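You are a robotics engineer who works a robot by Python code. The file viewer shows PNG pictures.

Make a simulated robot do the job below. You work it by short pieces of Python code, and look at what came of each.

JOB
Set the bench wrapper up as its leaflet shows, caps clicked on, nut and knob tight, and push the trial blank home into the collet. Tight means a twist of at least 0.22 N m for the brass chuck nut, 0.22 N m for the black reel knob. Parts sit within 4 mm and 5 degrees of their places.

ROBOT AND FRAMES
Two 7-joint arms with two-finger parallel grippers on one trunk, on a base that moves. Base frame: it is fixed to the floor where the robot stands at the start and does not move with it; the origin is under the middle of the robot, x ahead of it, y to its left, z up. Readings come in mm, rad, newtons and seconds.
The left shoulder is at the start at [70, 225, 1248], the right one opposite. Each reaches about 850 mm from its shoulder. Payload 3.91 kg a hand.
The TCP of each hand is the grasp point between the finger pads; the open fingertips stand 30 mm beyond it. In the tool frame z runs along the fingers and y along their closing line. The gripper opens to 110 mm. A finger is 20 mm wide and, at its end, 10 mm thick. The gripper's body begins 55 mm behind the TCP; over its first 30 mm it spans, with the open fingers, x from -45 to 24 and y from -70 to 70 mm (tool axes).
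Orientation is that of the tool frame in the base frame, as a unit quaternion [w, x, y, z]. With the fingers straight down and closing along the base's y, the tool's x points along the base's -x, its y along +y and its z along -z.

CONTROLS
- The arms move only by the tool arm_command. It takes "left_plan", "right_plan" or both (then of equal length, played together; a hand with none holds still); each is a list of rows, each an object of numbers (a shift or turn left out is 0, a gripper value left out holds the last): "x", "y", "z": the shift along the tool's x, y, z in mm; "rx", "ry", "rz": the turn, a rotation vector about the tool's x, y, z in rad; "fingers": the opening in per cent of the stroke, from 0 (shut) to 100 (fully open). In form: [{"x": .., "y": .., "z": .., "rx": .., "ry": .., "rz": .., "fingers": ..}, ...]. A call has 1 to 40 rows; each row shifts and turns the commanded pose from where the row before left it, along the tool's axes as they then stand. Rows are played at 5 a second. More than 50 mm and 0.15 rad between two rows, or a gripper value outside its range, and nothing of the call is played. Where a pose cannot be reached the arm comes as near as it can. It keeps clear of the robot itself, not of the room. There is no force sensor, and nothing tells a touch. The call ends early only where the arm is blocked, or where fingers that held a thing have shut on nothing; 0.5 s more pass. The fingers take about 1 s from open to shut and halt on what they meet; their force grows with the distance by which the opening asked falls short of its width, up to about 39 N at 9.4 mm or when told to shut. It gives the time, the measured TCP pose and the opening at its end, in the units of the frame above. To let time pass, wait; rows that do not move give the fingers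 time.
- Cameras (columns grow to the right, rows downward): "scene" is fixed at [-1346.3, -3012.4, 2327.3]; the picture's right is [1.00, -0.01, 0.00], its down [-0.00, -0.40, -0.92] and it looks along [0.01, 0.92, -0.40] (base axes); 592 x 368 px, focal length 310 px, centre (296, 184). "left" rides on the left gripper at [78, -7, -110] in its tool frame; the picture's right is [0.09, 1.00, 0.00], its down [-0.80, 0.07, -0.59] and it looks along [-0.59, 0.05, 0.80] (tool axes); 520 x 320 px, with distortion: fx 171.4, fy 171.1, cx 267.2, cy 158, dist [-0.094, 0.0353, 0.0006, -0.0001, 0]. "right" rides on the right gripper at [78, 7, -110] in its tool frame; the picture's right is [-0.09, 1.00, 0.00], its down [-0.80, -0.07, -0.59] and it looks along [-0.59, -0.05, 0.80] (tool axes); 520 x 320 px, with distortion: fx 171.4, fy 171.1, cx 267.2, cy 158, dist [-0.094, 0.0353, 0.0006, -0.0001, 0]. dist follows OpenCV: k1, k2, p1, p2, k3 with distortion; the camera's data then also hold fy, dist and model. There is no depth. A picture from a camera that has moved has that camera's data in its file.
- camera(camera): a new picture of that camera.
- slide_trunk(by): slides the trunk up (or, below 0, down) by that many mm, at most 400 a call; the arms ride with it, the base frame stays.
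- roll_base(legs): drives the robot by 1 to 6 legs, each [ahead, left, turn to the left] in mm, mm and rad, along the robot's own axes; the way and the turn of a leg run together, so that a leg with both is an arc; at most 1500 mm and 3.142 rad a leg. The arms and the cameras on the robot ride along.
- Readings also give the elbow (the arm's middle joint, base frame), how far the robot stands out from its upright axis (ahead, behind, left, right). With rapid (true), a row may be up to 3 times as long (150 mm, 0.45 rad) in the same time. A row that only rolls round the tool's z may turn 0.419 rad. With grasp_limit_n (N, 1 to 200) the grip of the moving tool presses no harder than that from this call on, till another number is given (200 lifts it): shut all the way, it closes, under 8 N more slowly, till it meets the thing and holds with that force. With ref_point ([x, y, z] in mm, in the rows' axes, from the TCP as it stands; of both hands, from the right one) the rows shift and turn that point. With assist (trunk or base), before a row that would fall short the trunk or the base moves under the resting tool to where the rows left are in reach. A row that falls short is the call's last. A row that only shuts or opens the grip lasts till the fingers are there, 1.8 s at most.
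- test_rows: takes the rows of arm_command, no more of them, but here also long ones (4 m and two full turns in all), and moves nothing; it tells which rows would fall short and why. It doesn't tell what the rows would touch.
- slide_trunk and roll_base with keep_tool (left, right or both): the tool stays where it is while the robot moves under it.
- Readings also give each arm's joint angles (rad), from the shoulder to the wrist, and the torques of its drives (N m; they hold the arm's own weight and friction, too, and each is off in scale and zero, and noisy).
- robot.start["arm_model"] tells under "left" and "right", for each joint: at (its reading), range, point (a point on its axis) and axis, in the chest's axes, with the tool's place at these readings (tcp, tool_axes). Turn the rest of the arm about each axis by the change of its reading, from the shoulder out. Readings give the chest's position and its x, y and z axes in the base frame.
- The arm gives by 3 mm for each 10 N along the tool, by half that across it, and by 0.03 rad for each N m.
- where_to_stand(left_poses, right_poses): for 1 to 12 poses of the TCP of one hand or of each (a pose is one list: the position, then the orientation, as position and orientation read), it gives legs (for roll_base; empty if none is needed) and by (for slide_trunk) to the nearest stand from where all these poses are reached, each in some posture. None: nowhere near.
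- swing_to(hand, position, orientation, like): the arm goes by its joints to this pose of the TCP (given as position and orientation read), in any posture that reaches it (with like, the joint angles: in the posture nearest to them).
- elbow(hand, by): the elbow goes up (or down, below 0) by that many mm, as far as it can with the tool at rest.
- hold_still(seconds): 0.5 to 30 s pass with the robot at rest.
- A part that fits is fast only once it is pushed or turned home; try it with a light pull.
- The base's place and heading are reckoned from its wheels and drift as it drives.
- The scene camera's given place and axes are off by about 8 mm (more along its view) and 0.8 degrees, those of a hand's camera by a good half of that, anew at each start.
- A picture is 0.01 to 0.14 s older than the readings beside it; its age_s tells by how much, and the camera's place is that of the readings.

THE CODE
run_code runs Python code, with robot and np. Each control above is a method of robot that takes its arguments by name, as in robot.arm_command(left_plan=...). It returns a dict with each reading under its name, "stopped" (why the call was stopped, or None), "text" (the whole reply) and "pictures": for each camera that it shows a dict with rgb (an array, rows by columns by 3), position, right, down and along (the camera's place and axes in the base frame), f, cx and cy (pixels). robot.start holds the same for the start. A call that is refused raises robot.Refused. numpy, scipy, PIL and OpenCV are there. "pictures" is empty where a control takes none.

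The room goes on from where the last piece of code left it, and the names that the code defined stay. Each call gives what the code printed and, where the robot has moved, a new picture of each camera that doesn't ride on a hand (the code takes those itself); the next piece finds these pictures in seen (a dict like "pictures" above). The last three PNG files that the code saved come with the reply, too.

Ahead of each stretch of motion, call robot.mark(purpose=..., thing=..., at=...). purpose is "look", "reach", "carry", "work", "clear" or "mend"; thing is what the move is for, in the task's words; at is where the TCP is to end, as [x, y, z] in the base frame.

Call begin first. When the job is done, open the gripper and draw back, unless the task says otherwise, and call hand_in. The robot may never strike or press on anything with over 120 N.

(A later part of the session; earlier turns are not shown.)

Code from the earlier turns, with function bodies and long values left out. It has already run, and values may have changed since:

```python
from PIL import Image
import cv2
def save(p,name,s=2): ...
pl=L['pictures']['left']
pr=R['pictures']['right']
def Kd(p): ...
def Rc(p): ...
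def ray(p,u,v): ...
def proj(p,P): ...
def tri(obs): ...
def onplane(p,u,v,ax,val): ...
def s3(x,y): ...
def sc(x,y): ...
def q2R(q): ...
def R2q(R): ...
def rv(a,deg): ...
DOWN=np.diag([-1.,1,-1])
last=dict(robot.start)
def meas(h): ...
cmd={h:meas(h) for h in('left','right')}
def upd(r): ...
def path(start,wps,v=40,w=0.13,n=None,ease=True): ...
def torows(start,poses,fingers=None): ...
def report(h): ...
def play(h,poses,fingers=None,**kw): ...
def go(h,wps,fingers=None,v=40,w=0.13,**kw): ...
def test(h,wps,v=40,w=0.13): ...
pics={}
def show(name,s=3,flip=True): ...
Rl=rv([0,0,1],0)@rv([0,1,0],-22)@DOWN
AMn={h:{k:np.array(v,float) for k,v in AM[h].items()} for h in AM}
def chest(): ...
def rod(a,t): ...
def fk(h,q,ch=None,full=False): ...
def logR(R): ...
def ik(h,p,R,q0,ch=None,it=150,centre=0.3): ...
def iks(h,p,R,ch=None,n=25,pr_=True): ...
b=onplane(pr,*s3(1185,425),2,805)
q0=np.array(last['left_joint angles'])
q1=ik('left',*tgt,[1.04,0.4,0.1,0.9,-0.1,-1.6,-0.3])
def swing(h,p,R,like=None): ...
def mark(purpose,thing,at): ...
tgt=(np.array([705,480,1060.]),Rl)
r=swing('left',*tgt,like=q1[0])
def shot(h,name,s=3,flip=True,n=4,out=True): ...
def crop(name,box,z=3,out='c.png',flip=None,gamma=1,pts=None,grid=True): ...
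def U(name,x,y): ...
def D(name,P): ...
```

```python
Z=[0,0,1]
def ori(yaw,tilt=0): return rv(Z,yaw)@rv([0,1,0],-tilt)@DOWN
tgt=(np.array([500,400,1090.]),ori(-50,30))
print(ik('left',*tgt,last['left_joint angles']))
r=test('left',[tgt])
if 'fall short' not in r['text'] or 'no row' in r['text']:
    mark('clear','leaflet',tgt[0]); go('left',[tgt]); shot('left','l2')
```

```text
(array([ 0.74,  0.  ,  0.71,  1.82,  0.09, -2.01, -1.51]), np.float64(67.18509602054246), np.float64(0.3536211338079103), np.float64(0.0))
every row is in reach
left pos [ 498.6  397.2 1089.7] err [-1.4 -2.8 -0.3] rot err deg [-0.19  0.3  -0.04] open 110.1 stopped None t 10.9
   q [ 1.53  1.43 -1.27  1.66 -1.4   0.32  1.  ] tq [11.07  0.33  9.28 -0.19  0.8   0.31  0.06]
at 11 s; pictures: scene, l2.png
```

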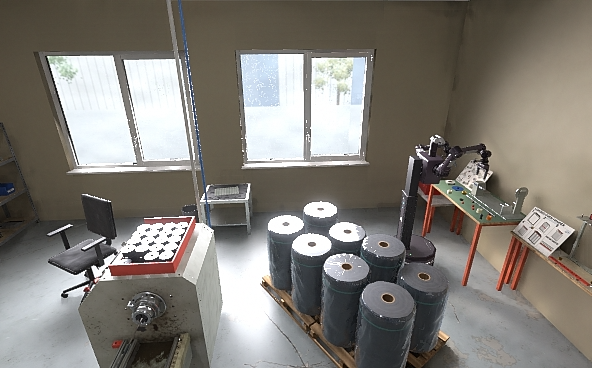

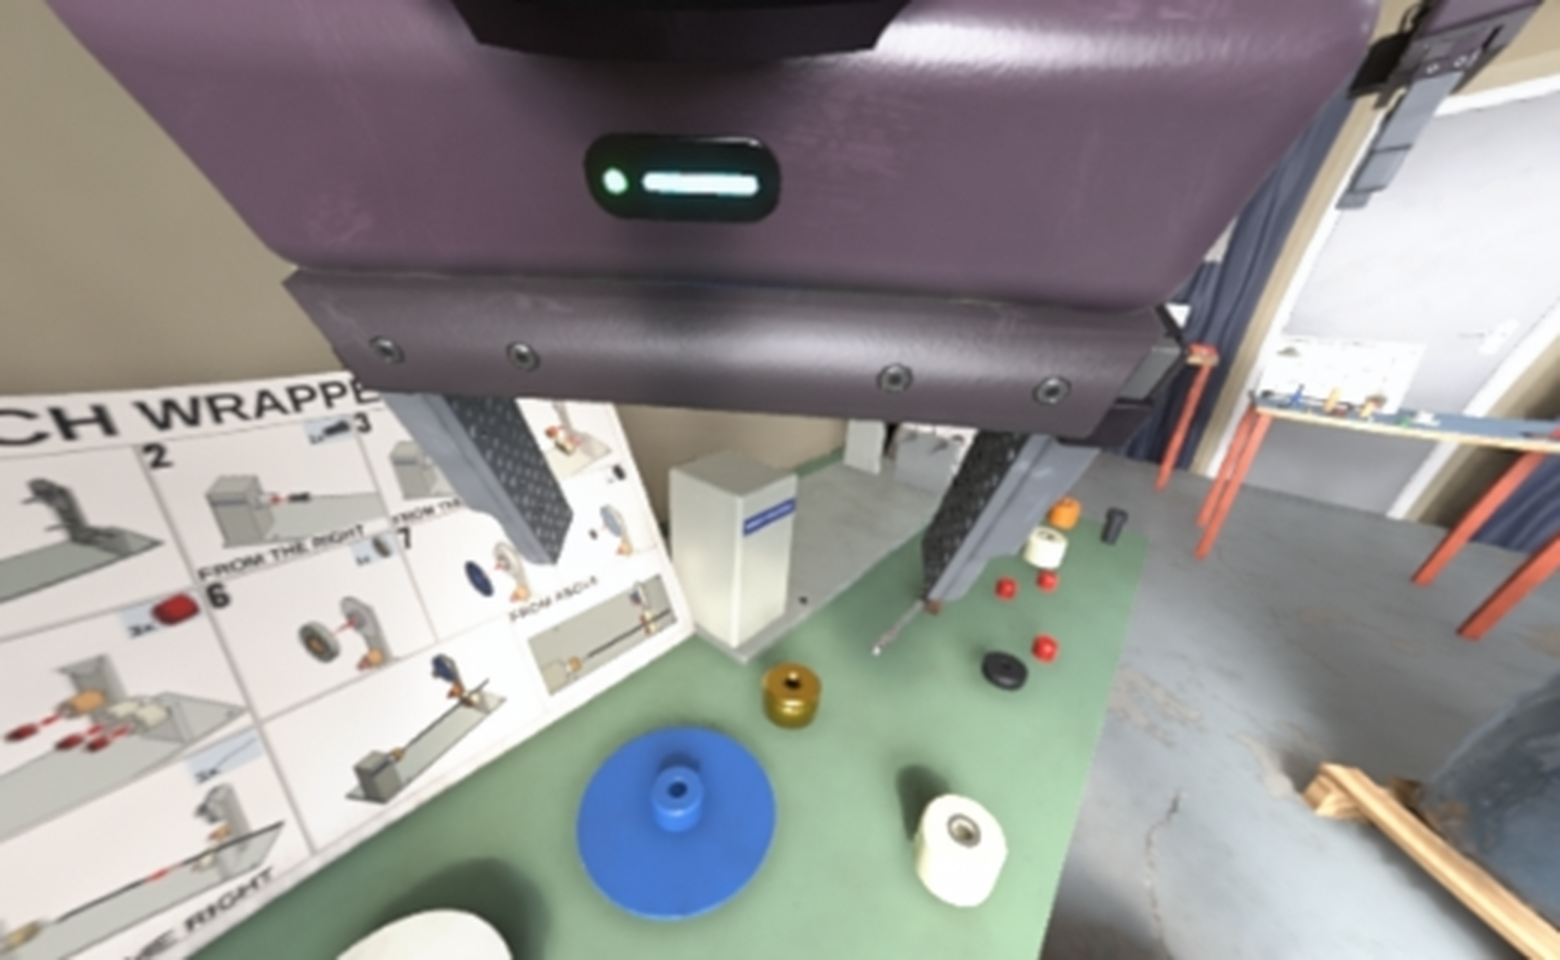

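```python
shot('right','r1',out=False)
for k,p in pics.items():
    P,R=p['tcp'];print(k,R.T@(p['position']-P),np.round((R.T@Rc(p)).T,4).tolist())
r=robot.camera(camera='left');print([k for k in r]);print(r['pictures']['left']['position'])
r=robot.test_rows(left_plan=[{'x':0}]);print([k for k in r])
ps=robot.camera(camera='scene')['pictures']['scene']
def scene(out='s.png',box=(390,110,560,300),s=6,pts=None,n=4):
    a=np.mean([robot.camera(camera='scene')['pictures']['scene']['rgb'].astype(float) for i in range(n)],0).astype(np.uint8)
    im=np.array(Image.fromarray(a).crop(box).resize(((box[2]-box[0])*s,(box[3]-box[1])*s),Image.LANCZOS))
    if pts is not None:
        for u,v in proj(ps,pts)+[1.6,1.2]: cv2.circle(im,(int((u+.5-box[0])*s),int((v+.5-box[1])*s)),3,(0,255,255),-1)
    Image.fromarray(im).save(out)
scene(pts=[[x,-100,z] for x in(0,130) for z in(1000,1100,1200,1300)]+[[265,0,0],[265,0,250],[0,-265,0],[0,-265,250]])
print(onplane(ps,*(np.array(sc(445,1050))-[1.6,1.2]),2,0),onplane(pr,*s3(787,185),2,0),onplane(pl,*s3(622,210),2,0),onplane(pl,*s3(1033,224),2,0),onplane(*U('l2',1320,800),2,0))
```

```text
l0 [  76.6    -7.85 -109.15] [[0.0892, 0.996, -0.0014], [-0.8005, 0.0709, -0.5951], [-0.5926, 0.0543, 0.8037]]
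r0 [  78.2     6.52 -110.29] [[-0.0888, 0.996, -0.0], [-0.8017, -0.0715, -0.5933], [-0.591, -0.0526, 0.805]]
l1 [  76.72   -7.68 -110.61] [[0.0885, 0.9961, 0.0002], [-0.8014, 0.0713, -0.5939], [-0.5917, 0.0523, 0.8045]]
l2 [  79.15   -5.85 -110.2 ] [[0.0881, 0.9961, 0.0002], [-0.801, 0.071, -0.5944], [-0.5922, 0.0523, 0.8041]]
r1 [  79.02    7.82 -110.33] [[-0.0882, 0.9961, -0.0009], [-0.8, -0.0713, -0.5956], [-0.5933, -0.0518, 0.8032]]
['stopped', 'text', 'taken', 'pictures']
[ 415.   488.4 1145.7]
['stopped', 'text', 'every row is in reach', 'pictures']
[ 463.58 -388.99    0.  ] [ 449.18 -383.76    0.  ] [ 452.21 -369.08    0.  ] [395.62 594.03   0.  ] [  -82.29 -1111.53     0.  ]
at 11 s; pictures: scene, s.png
```

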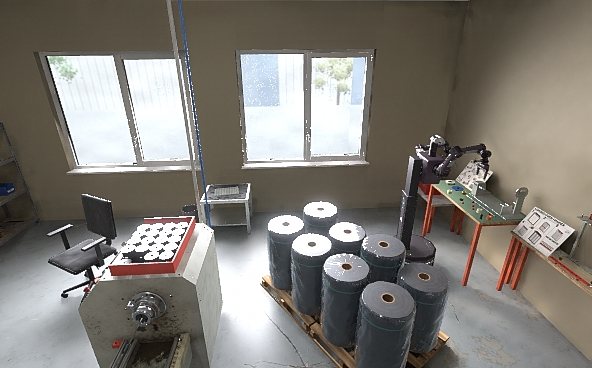

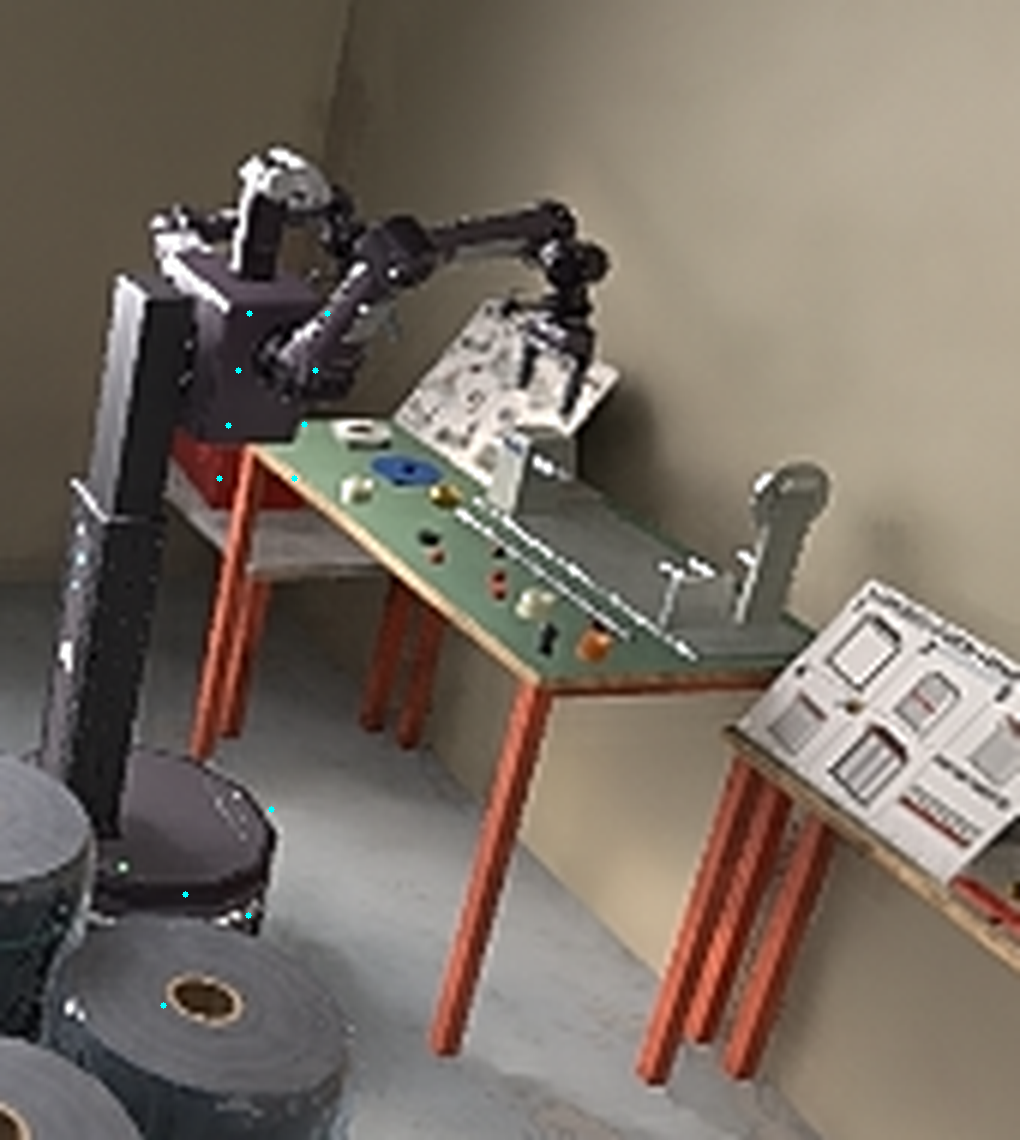

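```python
def orth(M): u,_,vt=np.linalg.svd(M);return u@vt
MN={'left':(np.array([78,-6.9,-110.]),orth(np.array([[0.0885,0.9961,0],[-0.801,0.0712,-0.5945],[-0.5922,0.0526,0.8041]]).T)),
    'right':(np.array([78,6.9,-110.]),orth(np.array([[-0.0885,0.9961,0],[-0.801,-0.0712,-0.5945],[-0.5922,-0.0526,0.8041]]).T))}
def camtcp(p):
    t,Rm=MN[p['hand']];R=orth(Rc(p))@Rm.T;return p['position']-R@t,R
for k,p in pics.items(): print(k,camtcp(p)[0],p['tcp'][0])
print('nut',tri([U('l0',939,503),U('r0',1280,365),U('l2',793,681)]))
print('white1',tri([U('l0',1002,390),U('r0',1391,217),U('l2',963,830)]))
print('white2',tri([U('r0',925,341),U('l2',1048,535)]))
print('knob',tri([U('l0',807,399),U('r0',1170,274),U('l2',1006,667)]))
print('flange',tri([U('r0',1406,347),U('l2',677,790)]))
print('red3',tri([U('r0',981,304),U('l2',1047,579)]))
print('collet',tri([U('l0',402,376),U('r0',799,302),U('l2',1117,512)]))
print('post foot',onplane(*U('l2',845,462),2,803),onplane(*U('l2',878,474),2,803))
print('head',onplane(*U('l2',735,647),2,803),onplane(*U('l2',785,608),2,803),onplane(*U('l2',745,657),2,803))
print('head top',tri([U('r0',1270,490),U('l2',797,473)]),tri([U('r0',1245,553),U('l2',731,451)]),tri([U('r0',1335,487),U('l2',744,498)]))
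crop('r1',(1130,390,1370,570),5,'a.png');crop('r1',(760,260,1060,560),4,'b.png');crop('l2',(820,400,1160,700),4,'c.png');
```

```text
l0 [ 306.06   36.97 1184.9 ] [ 304.6   37.7 1185.7]
r0 [ 380.74 -342.68 1271.07] [ 381.1 -342.3 1270.9]
l1 [ 705.51  479.28 1060.47] [ 704.6  480.1 1059.5]
l2 [ 498.67  398.68 1089.3 ] [ 498.6  397.2 1089.7]
r1 [ 379.95 -339.27 1272.44] [ 380.8 -340.3 1272. ]
nut (array([600.97, 226.74, 825.36]), [1.2, 4.8, 5.7])
white1 (array([441.46, 250.82, 832.75]), [1.6, 6.4, 4.8])
white2 (array([ 532.78, -217.65,  832.4 ]), [1.7, 1.7])
knob (array([482.68,  57.79, 813.11]), [0.9, 3.3, 3.8])
flange (array([586.87, 359.89, 831.12]), [4.5, 4.5])
red3 (array([ 505.51, -149.45,  805.45]), [3.1, 3.1])
collet (array([ 474.4 , -353.48,  841.87]), [2.9, 2.3, 4.4])
post foot [ 917.31 -289.52  803.  ] [ 843.05 -287.78  803.  ]
head [688.8  213.94 803.  ] [697.14 131.52 803.  ] [672.39 216.49 803.  ]
head top (array([680. , 148.1, 966.1]), [5.5, 5.5]) (array([766.77, 153.38, 968.95]), [0.7, 0.7]) (array([679.15, 218.28, 965.27]), [2.6, 2.6])
at 11 s; pictures: a.png, b.png, c.png
```

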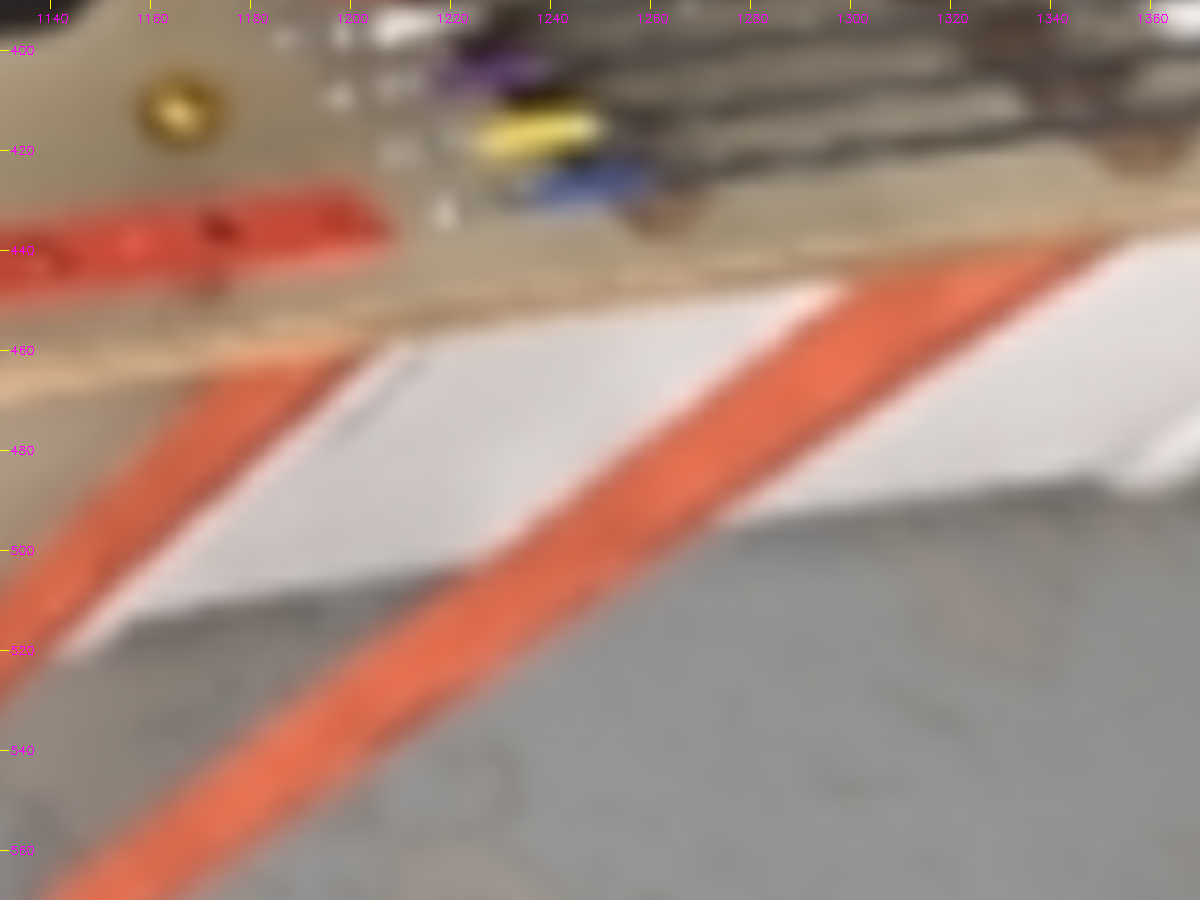

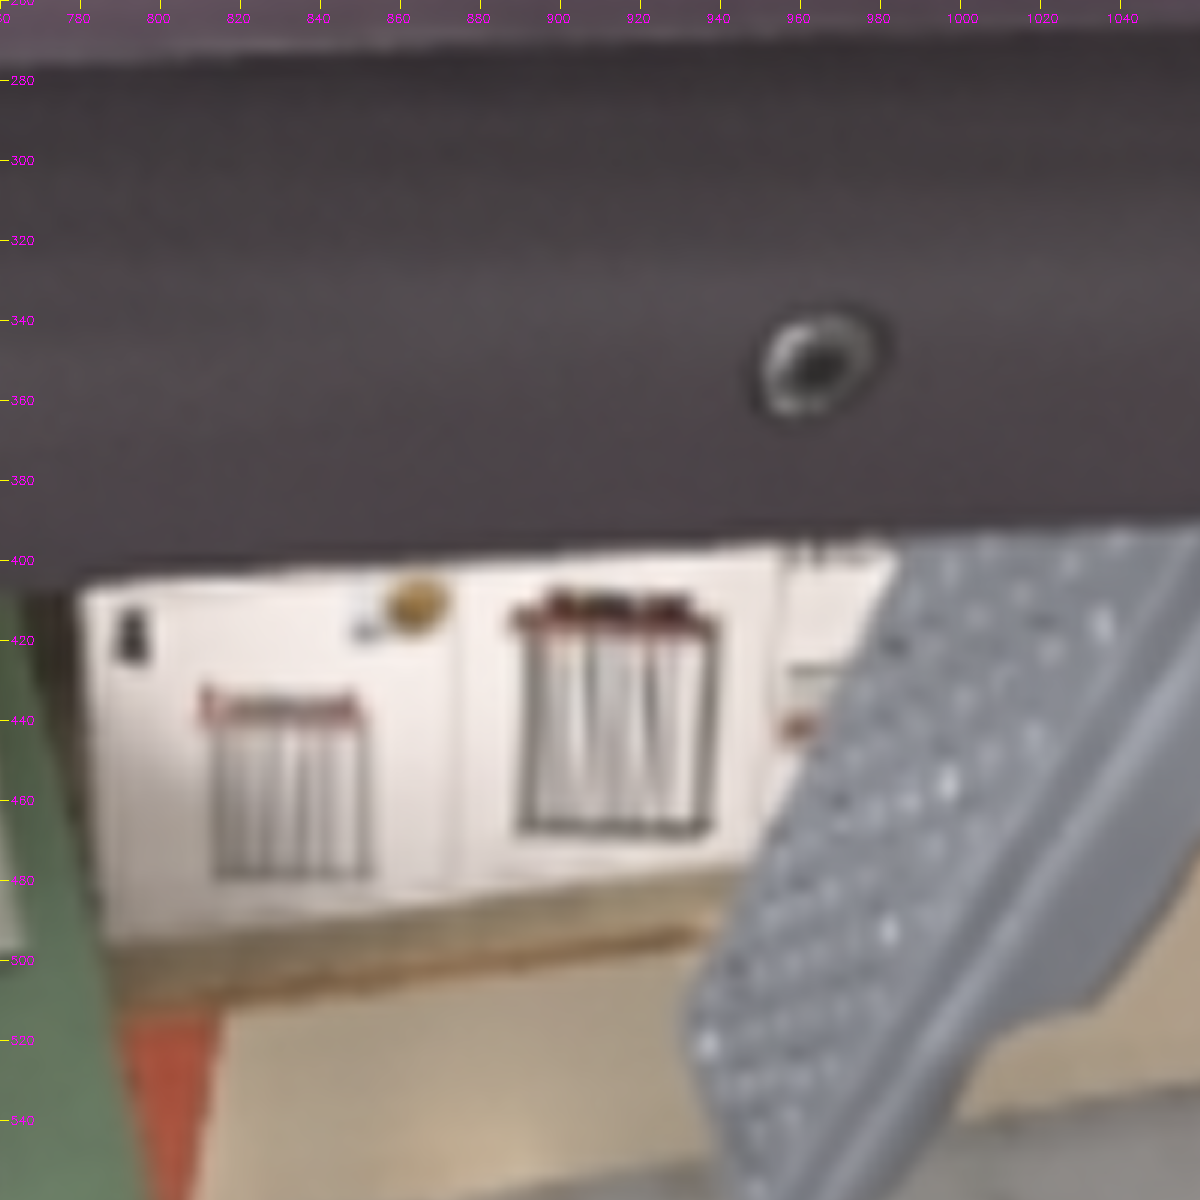

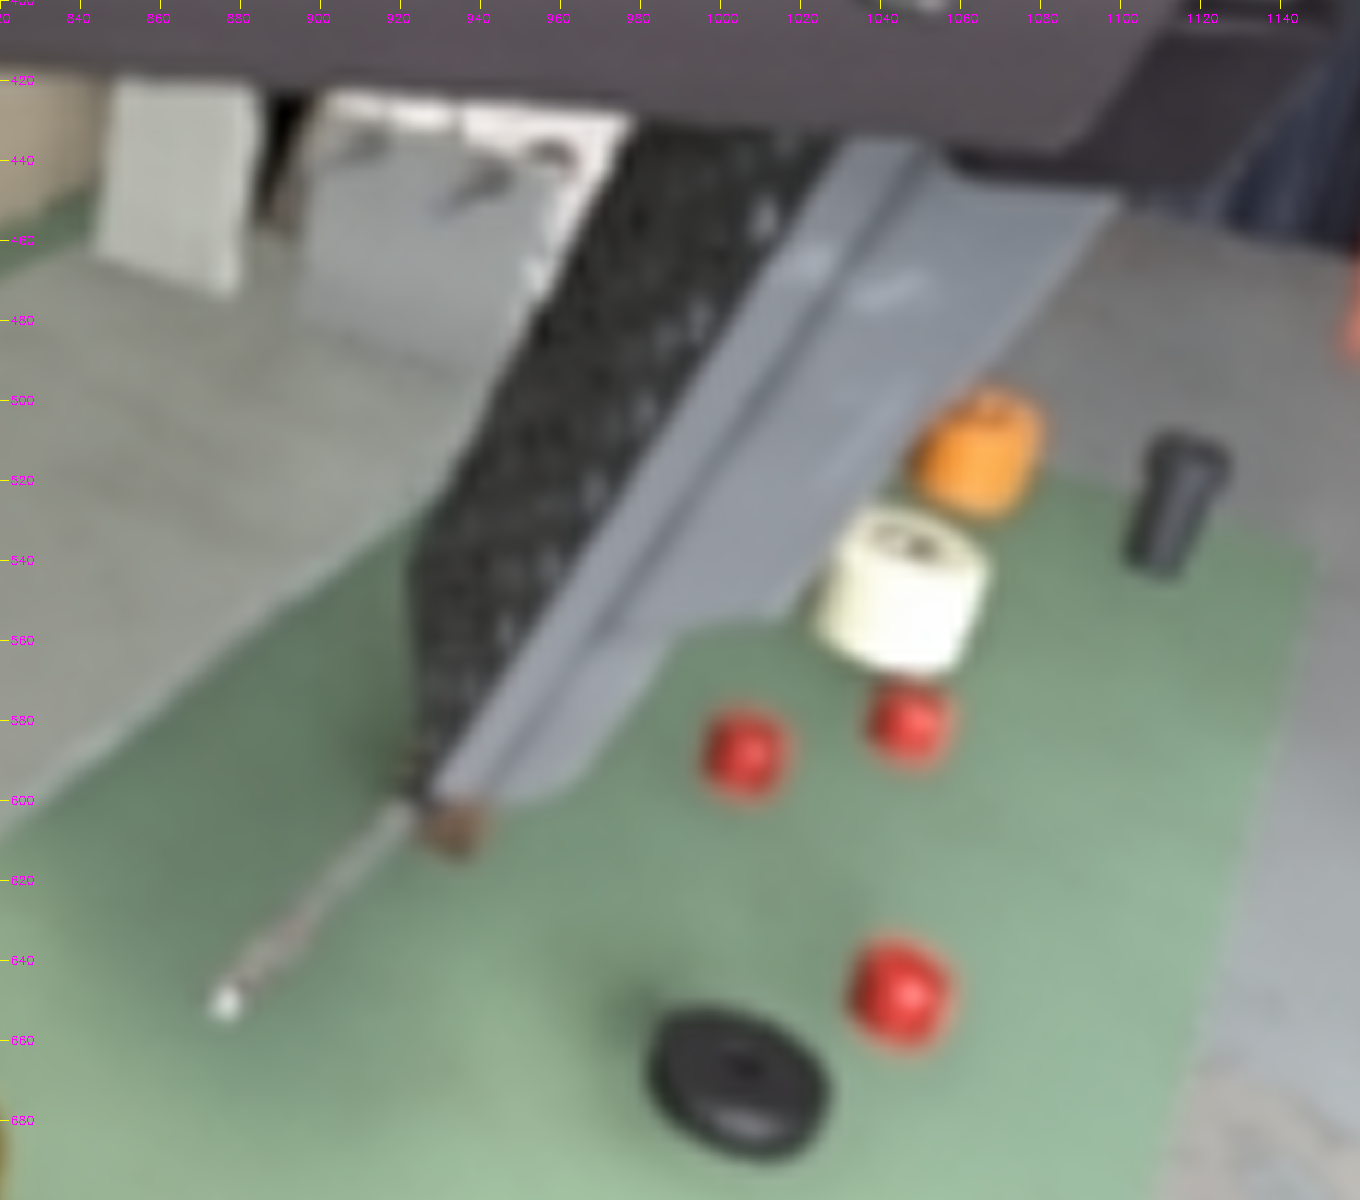

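```python
def ik5(h,p,zd,q0,ch,it=120):
    lo,hi=AMn[h]['range'].T; q=np.clip(np.array(q0,float),lo,hi); mid=(lo+hi)/2;half=(hi-lo)/2;q[6]=0
    for k in range(it):
        P,Rt,pts,axs=fk(h,q,ch,True);z=Rt[:,2]
        e=np.r_[(p-P)/300,zd-z]
        J=np.vstack([np.cross(axs,P-pts).T/300,np.cross(axs,z).T]);J[:,6]=0
        n=np.linalg.norm(e)
        if n>0.3:e*=0.3/n
        Ji=J.T@np.linalg.inv(J@J.T+1e-4*np.eye(6))
        g=0.15*(np.exp(-(q-lo)/0.2)-np.exp(-(hi-q)/0.2)) if k<it-8 else np.zeros(7)
        dq=Ji@e+(np.eye(7)-Ji@J)@g;m=np.abs(dq).max()
        if m>.3:dq*=.3/m
        q=np.clip(q+dq,lo,hi)
        if m<1e-3 and n<2e-3:break
    P,Rt=fk(h,q,ch);err=np.linalg.norm(P-p)+300*np.linalg.norm(Rt[:,2]-zd)
    return q,(np.minimum(q-lo,hi-q).min() if err<2 else -err/300),Rt[:,0]
a=np.array([-0.058,0.998,0]);a/=np.linalg.norm(a);dn=np.array([0,0,-1.])
keys=[('right','collet',(474,-353,850),dn),('right','spindle',(738,90,910),a),('right','nut',(600,226,830),dn),('right','blank',(745,-80,930),dn),
('left','w1',(441,250,830),dn),('left','w2',(533,-218,830),dn),('left','orange',(546,-365,830),dn),('left','cap1',(464,-11,825),dn),('left','reel',(600,560,830),dn),('left','pin1',(735,-230,885),-a),('left','pin3',(878,-230,930),-a),('left','pin4',(878,-240,1060),-a)]
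seed={'left':[0.8,0.8,-0.8,1.5,-0.5,0,0],'right':[0.8,0.8,-0.8,1.5,-0.5,0,0]}
print(' '*22,[k[1] for k in keys])
for bx in(220,300):
  for by in(-20,-100):
    for bz in(1100,1180,1250):
        ch=(np.array([bx,by,bz],float),np.eye(3))
        print(bx,by,bz,np.array([ik5(h,np.array(p,float),z,seed[h],ch)[1] for h,n,p,z in keys]))
```

```text
['collet', 'spindle', 'nut', 'blank', 'w1', 'w2', 'orange', 'cap1', 'reel', 'pin1', 'pin3', 'pin4']
220 -20 1100 [-0.1   0.85 -0.41  0.34 -0.37 -0.08 -1.01  0.19 -0.18  0.61  0.25  0.35]
220 -20 1180 [ 0.07  0.78 -0.42  0.36 -0.05 -0.08 -0.98  0.32  0.14  0.54 -0.06  0.29]
220 -20 1250 [ 0.23  0.69 -0.44  0.36  0.15 -0.1  -1.15  0.36  0.31  0.43 -0.16 -0.1 ]
220 -100 1100 [-0.16  0.65 -0.93  0.36 -0.17  0.19 -0.49  0.    0.    0.79  0.53  0.57]
220 -100 1180 [ 0.    0.58 -1.1   0.36  0.05  0.17 -0.49  0.14  0.17  0.73  0.38  0.54]
220 -100 1250 [ 0.17  0.48 -1.1   0.35  0.22  0.18 -0.66  0.32  0.32  0.65 -0.08  0.48]
300 -20 1100 [-0.47  0.77 -0.34  0.38 -0.86 -0.16 -1.01  0.04  0.48  0.68  0.53  0.55]
300 -20 1180 [-0.26  0.87 -0.35  0.39 -0.51 -0.14 -0.9   0.19  0.57  0.64  0.46  0.53]
300 -20 1250 [ 0.06  0.83 -0.44  0.39  0.01 -0.14 -0.99  0.3   0.54  0.58  0.33  0.49]
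300 -100 1100 [-0.9   0.73 -0.86  0.42 -0.46  0.13 -0.51 -0.34  0.51  0.75  0.73  0.75]
300 -100 1180 [-0.37  0.7  -0.8   0.41 -0.25  0.1  -0.48 -0.02  0.54  0.85  0.67  0.73]
300 -100 1250 [-0.01  0.64 -0.91  0.4   0.08  0.12 -0.59  0.19  0.42  0.77  0.57  0.69]
at 11 s; pictures: none, as the robot has not moved
```

```python
def chs(bx,by,hd,bz): return (np.array([bx,by,bz],float),rv(Z,hd))
kA=[keys[0],keys[1],keys[2],keys[4]]
print([k[1] for k in kA])
for bx,by,hd in[(220,100,0),(220,160,0),(260,160,0),(200,220,0),(260,220,0),(200,100,15),(160,100,25),(200,50,25)]:
    for bz in(1180,1250):
        print(bx,by,hd,bz,np.array([ik5(h,np.array(p,float),z,seed[h],chs(bx,by,hd,bz))[1] for h,n,p,z in kA]))
kB=keys[4:]
print([k[1] for k in kB])
for bx,by,hd in[(180,-220,0),(170,-200,-15),(200,-160,-20),(160,-170,-30),(200,-120,-35)]:
    for bz in(1180,1250):
        print(bx,by,hd,bz,np.array([ik5(h,np.array(p,float),z,seed[h],chs(bx,by,hd,bz))[1] for h,n,p,z in kB]))
```

```text
['collet', 'spindle', 'nut', 'w1']
220 100 0 1180 [ 0.31  0.86  0.17 -0.02]
220 100 0 1250 [0.44 0.88 0.17 0.18]
220 160 0 1180 [0.48 0.84 0.35 0.08]
220 160 0 1250 [0.59 0.87 0.35 0.26]
260 160 0 1180 [0.4  0.84 0.34 0.  ]
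260 160 0 1250 [0.51 0.86 0.34 0.19]
200 220 0 1180 [0.59 0.8  0.4  0.25]
200 220 0 1250 [0.65 0.69 0.39 0.36]
260 220 0 1180 [0.45 0.83 0.41 0.14]
260 220 0 1250 [0.61 0.83 0.38 0.32]
200 100 15 1180 [0.28 0.93 0.4  0.21]
200 100 15 1250 [0.41 0.89 0.38 0.36]
160 100 25 1180 [0.19 1.02 0.38 0.41]
160 100 25 1250 [0.43 0.94 0.39 0.39]
200 50 25 1180 [0.13 0.87 0.4  0.3 ]
200 50 25 1250 [0.29 1.07 0.39 0.37]
['w1', 'w2', 'orange', 'cap1', 'reel', 'pin1', 'pin3', 'pin4']
180 -220 0 1180 [ 0.4   0.41  0.11  0.13 -0.46  0.91 -0.04  0.63]
180 -220 0 1250 [ 0.53  0.39  0.11  0.3  -0.49  0.81 -0.14  0.43]
170 -200 -15 1180 [ 0.3   0.39  0.35  0.01 -0.67  1.01  0.68  0.87]
170 -200 -15 1250 [ 0.43  0.39  0.34  0.19 -1.55  0.99  0.26  0.84]
200 -160 -20 1180 [ 0.14  0.4   0.31 -0.17  0.8   0.92  0.93  0.85]
200 -160 -20 1250 [0.3  0.39 0.31 0.11 0.5  1.14 0.75 0.88]
160 -170 -30 1180 [ 0.23  0.34  0.4  -0.21 -0.19  0.92  0.95  0.88]
160 -170 -30 1250 [ 0.4   0.37  0.39  0.1  -0.06  1.14  0.72  0.91]
200 -120 -35 1180 [ 0.12  0.33  0.4  -0.36  0.32  0.76  1.19  0.99]
200 -120 -35 1250 [ 0.27  0.37  0.38  0.04 -0.24  0.97  1.06  1.09]
at 11 s; pictures: none, as the robot has not moved
```

```python
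def resync():
    for h in cmd: cmd[h]=meas(h)
mark('reach','collet',[610,-175,1272])
r=robot.roll_base(legs=[[230,166,0]]);upd(r);print(r['text']);resync()
shot('right','r2');shot('left','l3');
```

```text
time_s: 13.5
left_position: [725.6, 569.8, 1089.0]
left_orientation: [0.233, 0.406, 0.877, -0.111]
left_opening: 110.1
left_joint angles: [1.525, 1.435, -1.267, 1.665, -1.395, 0.321, 1.0]
left_joint torques: [11.77, 1.02, 9.23, 0.33, 0.95, 0.36, 0.06]
left_elbow: [357.2, 689.8, 1247.6]
right_position: [611.3, -169.2, 1272.4]
right_orientation: [-0.001, -0.002, 1.0, 0.0]
right_opening: 110.1
right_joint angles: [0.038, 2.55, 0.293, 1.868, -1.466, 1.019, 2.063]
right_joint torques: [10.57, 8.21, 4.92, -7.36, -0.12, 0.04, -0.01]
right_elbow: [309.7, -218.9, 1501.3]
trunk travel left (down, up): [-743.0, 197.0]
robot x, y, heading: [227.3, 171.4, 0.0]
stands out: [563.0, 265.0, 580.0, 463.0]
chest position: [234.5, 171.4, 1247.4]
chest axes: [[1.0, 0.0035, -0.0033], [-0.0035, 1.0, -0.001], [0.0033, 0.0011, 1.0]]
at 14 s; pictures: scene, r2.png, l3.png
```

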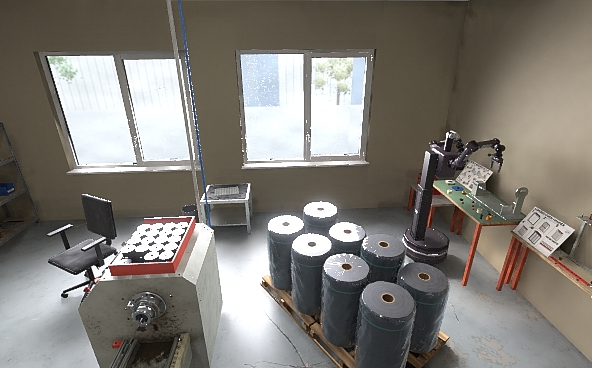

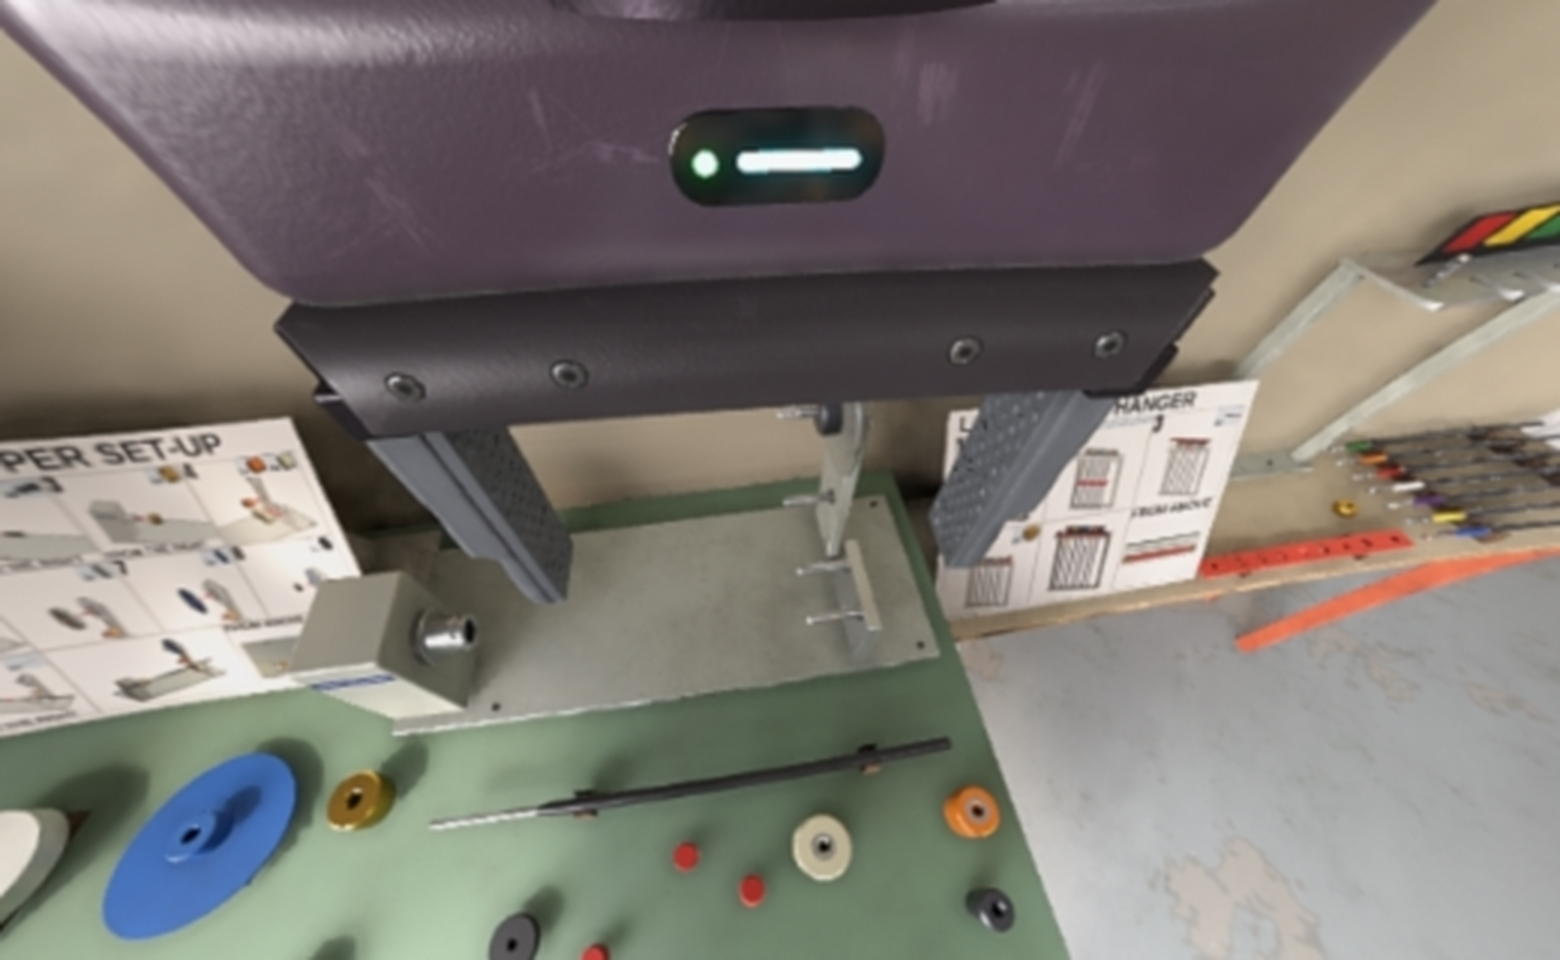

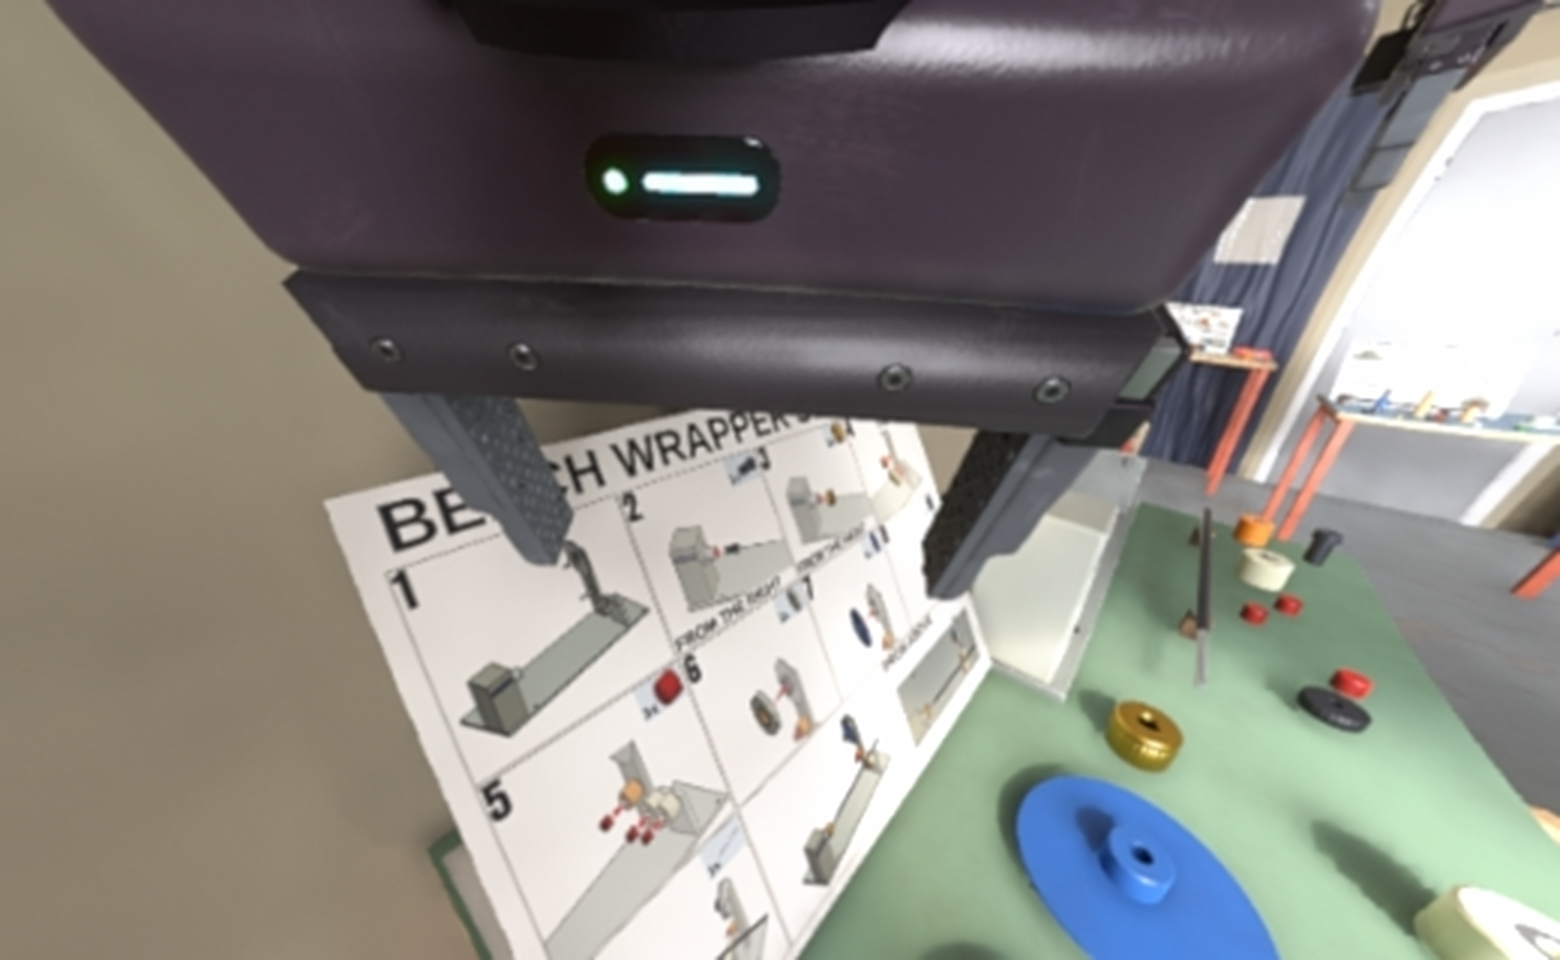

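```python
def frame(z,x):
    z=np.array(z,float);z/=np.linalg.norm(z);x=np.array(x,float);x=x-z*(x@z);x/=np.linalg.norm(x);return np.array([x,np.cross(z,x),z]).T
for n,p,z in[('collet',(474,-353,850),dn),('above',(474,-353,980),dn),('spindle',(738,90,910),a),('pre',(742,20,910),a),('nut',(600,226,830),dn)]:
    q,m,x=ik5('right',np.array(p,float),z,seed['right'],chest());print(n,q,m,'cam dir at q7=0',x,'elbow',fk('right',q,None,True)[2][3])
for yaw in(0,-45,-90,-135):
    print(yaw,ik('right',np.array([474,-353,980.]),ori(yaw),seed['right']))
Rs=frame(a,[0,0,1])
for roll in(-120,-90,-60,0,90,120):
    print(roll,ik('right',np.array([738,90,910.]),Rs@rv(Z,roll),[0.8,0.8,-0.8,1.5,-0.5,0,-1.5]))
```

```text
collet [ 0.23  1.92 -1.09  1.93 -0.67  0.07  0.  ] 0.5854610571196861 cam dir at q7=0 [ 0.15 -0.99 -0.  ] elbow [ 292.25 -339.54 1335.77]
above [ 0.5   2.2  -1.02  2.09 -0.94  0.28  0.  ] 0.3606704636575522 cam dir at q7=0 [ 0.16 -0.99 -0.  ] elbow [ 232.52 -303.85 1397.1 ]
spindle [ 0.82  0.72 -1.27  1.17 -0.61  1.11  0.  ] 0.8594931069030309 cam dir at q7=0 [ 0.46  0.03 -0.89] elbow [ 480.67 -234.44 1089.4 ]
pre [ 0.9   0.8  -1.38  1.09 -0.6   1.29  0.  ] 0.7185206451940489 cam dir at q7=0 [ 0.44  0.03 -0.9 ] elbow [ 479.02 -253.02 1111.53]
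nut [ 1.52 -0.02 -2.04  1.59 -1.1  -0.06  0.  ] 0.36456705936932887 cam dir at q7=0 [1.   0.04 0.  ] elbow [ 600.53  -28.37 1224.61]
0 (array([ 0.54,  2.19, -1.04,  2.09, -0.97,  0.27,  1.72]), np.float64(0.002308739445128881), np.float64(3.1697658319180384e-06), np.float64(0.373071422892163))
-45 (array([ 0.6 ,  2.17, -1.06,  2.09, -1.02,  0.25,  2.49]), np.float64(0.0025959630216310075), np.float64(5.981879374707902e-06), np.float64(0.3965332278019904))
-90 (array([ 0.3 ,  2.3 , -0.97,  2.11, -0.76,  0.33, -2.92]), np.float64(0.003581255240006238), np.float64(1.0137655306285662e-05), np.float64(0.08355603834049186))
-135 (array([ 0.48,  2.21, -1.02,  2.1 , -0.93,  0.29, -2.19]), np.float64(0.0023838316762768833), np.float64(3.547259007743713e-06), np.float64(0.35172948060518117))
-120 (array([ 1.17,  0.41, -2.57,  0.78,  1.47,  0.71, -3.  ]), np.float64(15.794273947483378), np.float64(0.19700643771562384), np.float64(0.0))
-90 (array([ 1.14,  0.6 , -2.22,  1.04,  1.08,  1.01, -2.99]), np.float64(0.005267437637222053), np.float64(2.0688051466705283e-05), np.float64(0.008633780535169056))
-60 (array([ 1.12,  0.65, -2.11,  1.11,  0.88,  1.07, -2.62]), np.float64(0.0025717605874240232), np.float64(1.092692887393963e-05), np.float64(0.3785233293212755))
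0 (array([ 1.  ,  0.76, -1.74,  1.23,  0.22,  1.14, -2.07]), np.float64(1.8962652785359185e-08), np.float64(4.821494802810811e-10), np.float64(0.8267324827417428))
90 (array([ 0.81,  0.71, -1.25,  1.17, -0.64,  1.11, -1.12]), np.float64(5.560071819077751e-07), np.float64(2.0515515351266516e-09), np.float64(0.8290424161879558))
120 (array([ 0.81,  0.71, -1.24,  1.16, -0.66,  1.11, -0.61]), np.float64(5.625401457976045e-07), np.float64(2.0801320866269344e-09), np.float64(0.8084125929506263))
at 14 s; pictures: none, as the robot has not moved
```

```python
tgt=(np.array([480,-340,1000.]),ori(80))
q=ik('right',*tgt,[0.5,2.2,-1,2.1,-0.9,0.3,0.3]);print(q)
mark('reach','collet',[474,-353,850])
swing('right',*tgt,like=q[0]);shot('right','r3');print(camtcp(pics['r3'])[0])
```

```text
(array([ 0.53,  2.23, -0.96,  2.13, -1.01,  0.31,  0.37]), np.float64(0.0027007748633692), np.float64(3.597047484290482e-06), np.float64(0.3406237673544834))
right pos [ 479.  -339.6 1000.6] err [-1.   0.4  0.6] rot err deg [-0.09 -0.07 -0.14] open 110.1 stopped None t 16.9
   q [ 0.53  2.23 -0.96  2.15 -1.01  0.3   0.38] tq [ 3.78 16.25  6.44 -2.98  0.04  0.1  -0.07]
[ 478.55 -340.97  999.67]
at 17 s; pictures: scene, r3.png
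```

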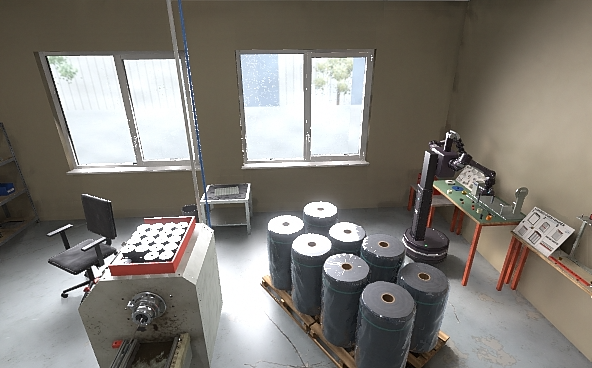

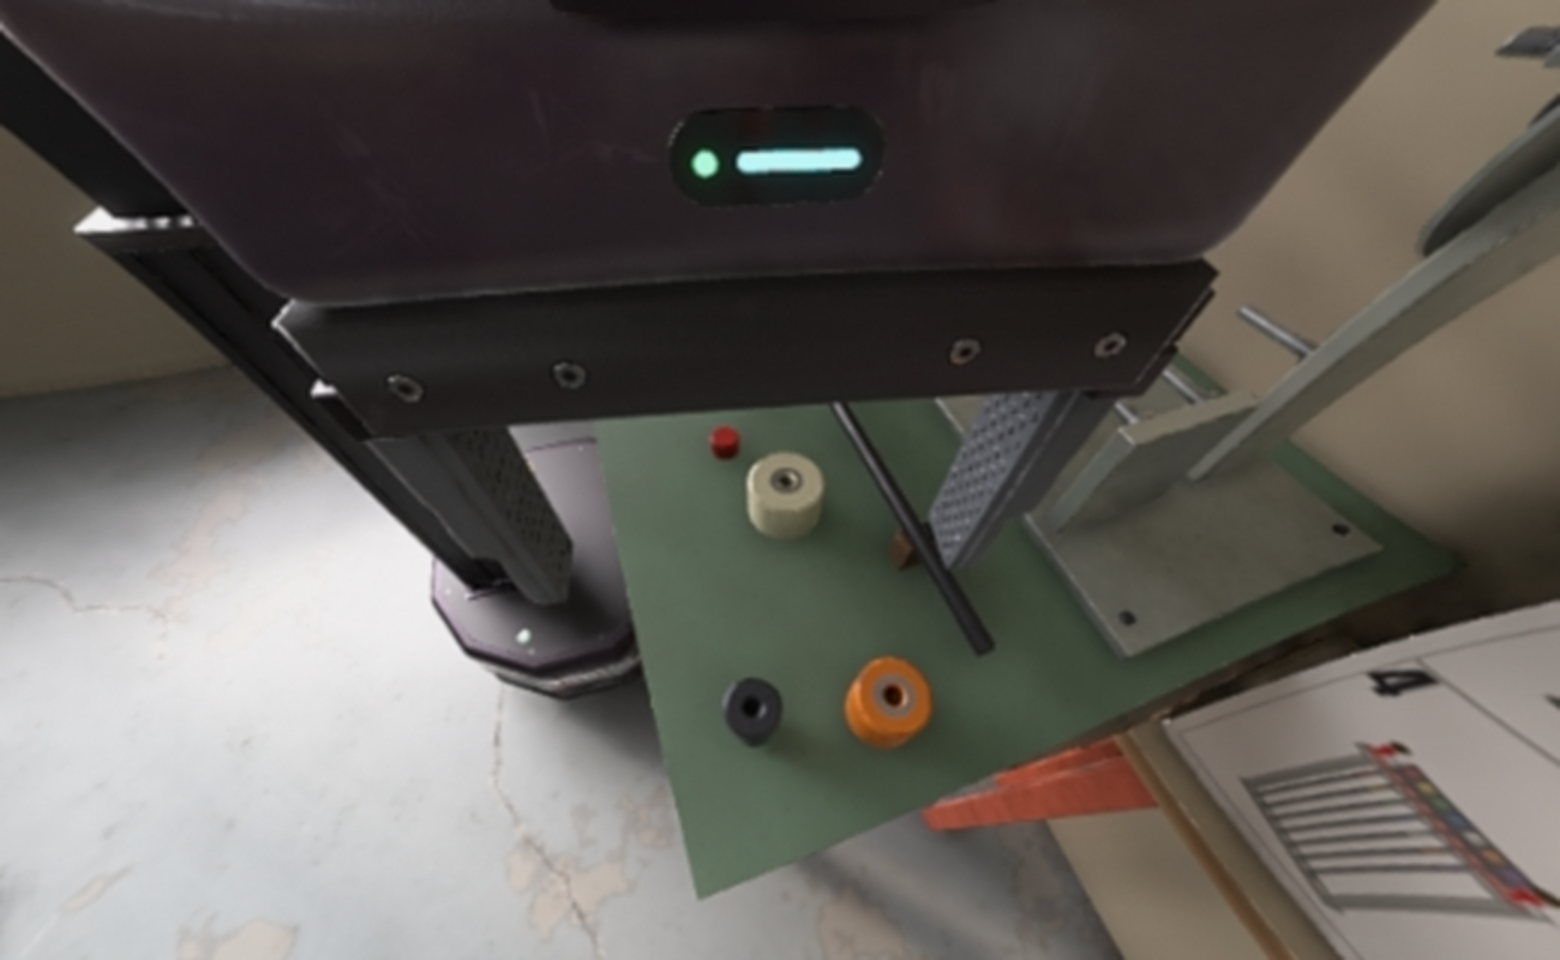

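```python
print(tri([U('r2',998,911),U('r3',752,707)]))
def rollpath(start,end,v=40,w=0.13): return path(start,[end],v,w)
tgt=(np.array([474,-353,905.]),ori(190))
test('right',[tgt])
go('right',[tgt],fingers=56);shot('right','r4');print(camtcp(pics['r4'])[0])
```

```text
(array([ 469.62, -358.02,  843.96]), [1.8, 1.8])
every row is in reach
right pos [ 473.7 -353.8  904.9] err [-0.3 -0.8 -0.1] rot err deg [ 0.08  0.35 -0.02] open 56.0 stopped None t 20.4
   q [ 0.15  2.12 -0.99  2.04 -0.64  0.18 -1.52] tq [ 5.65 19.66  4.9  -2.19  0.07  0.03  0.03]
[ 473.29 -353.52  904.62]
at 20 s; pictures: scene, r4.png
```

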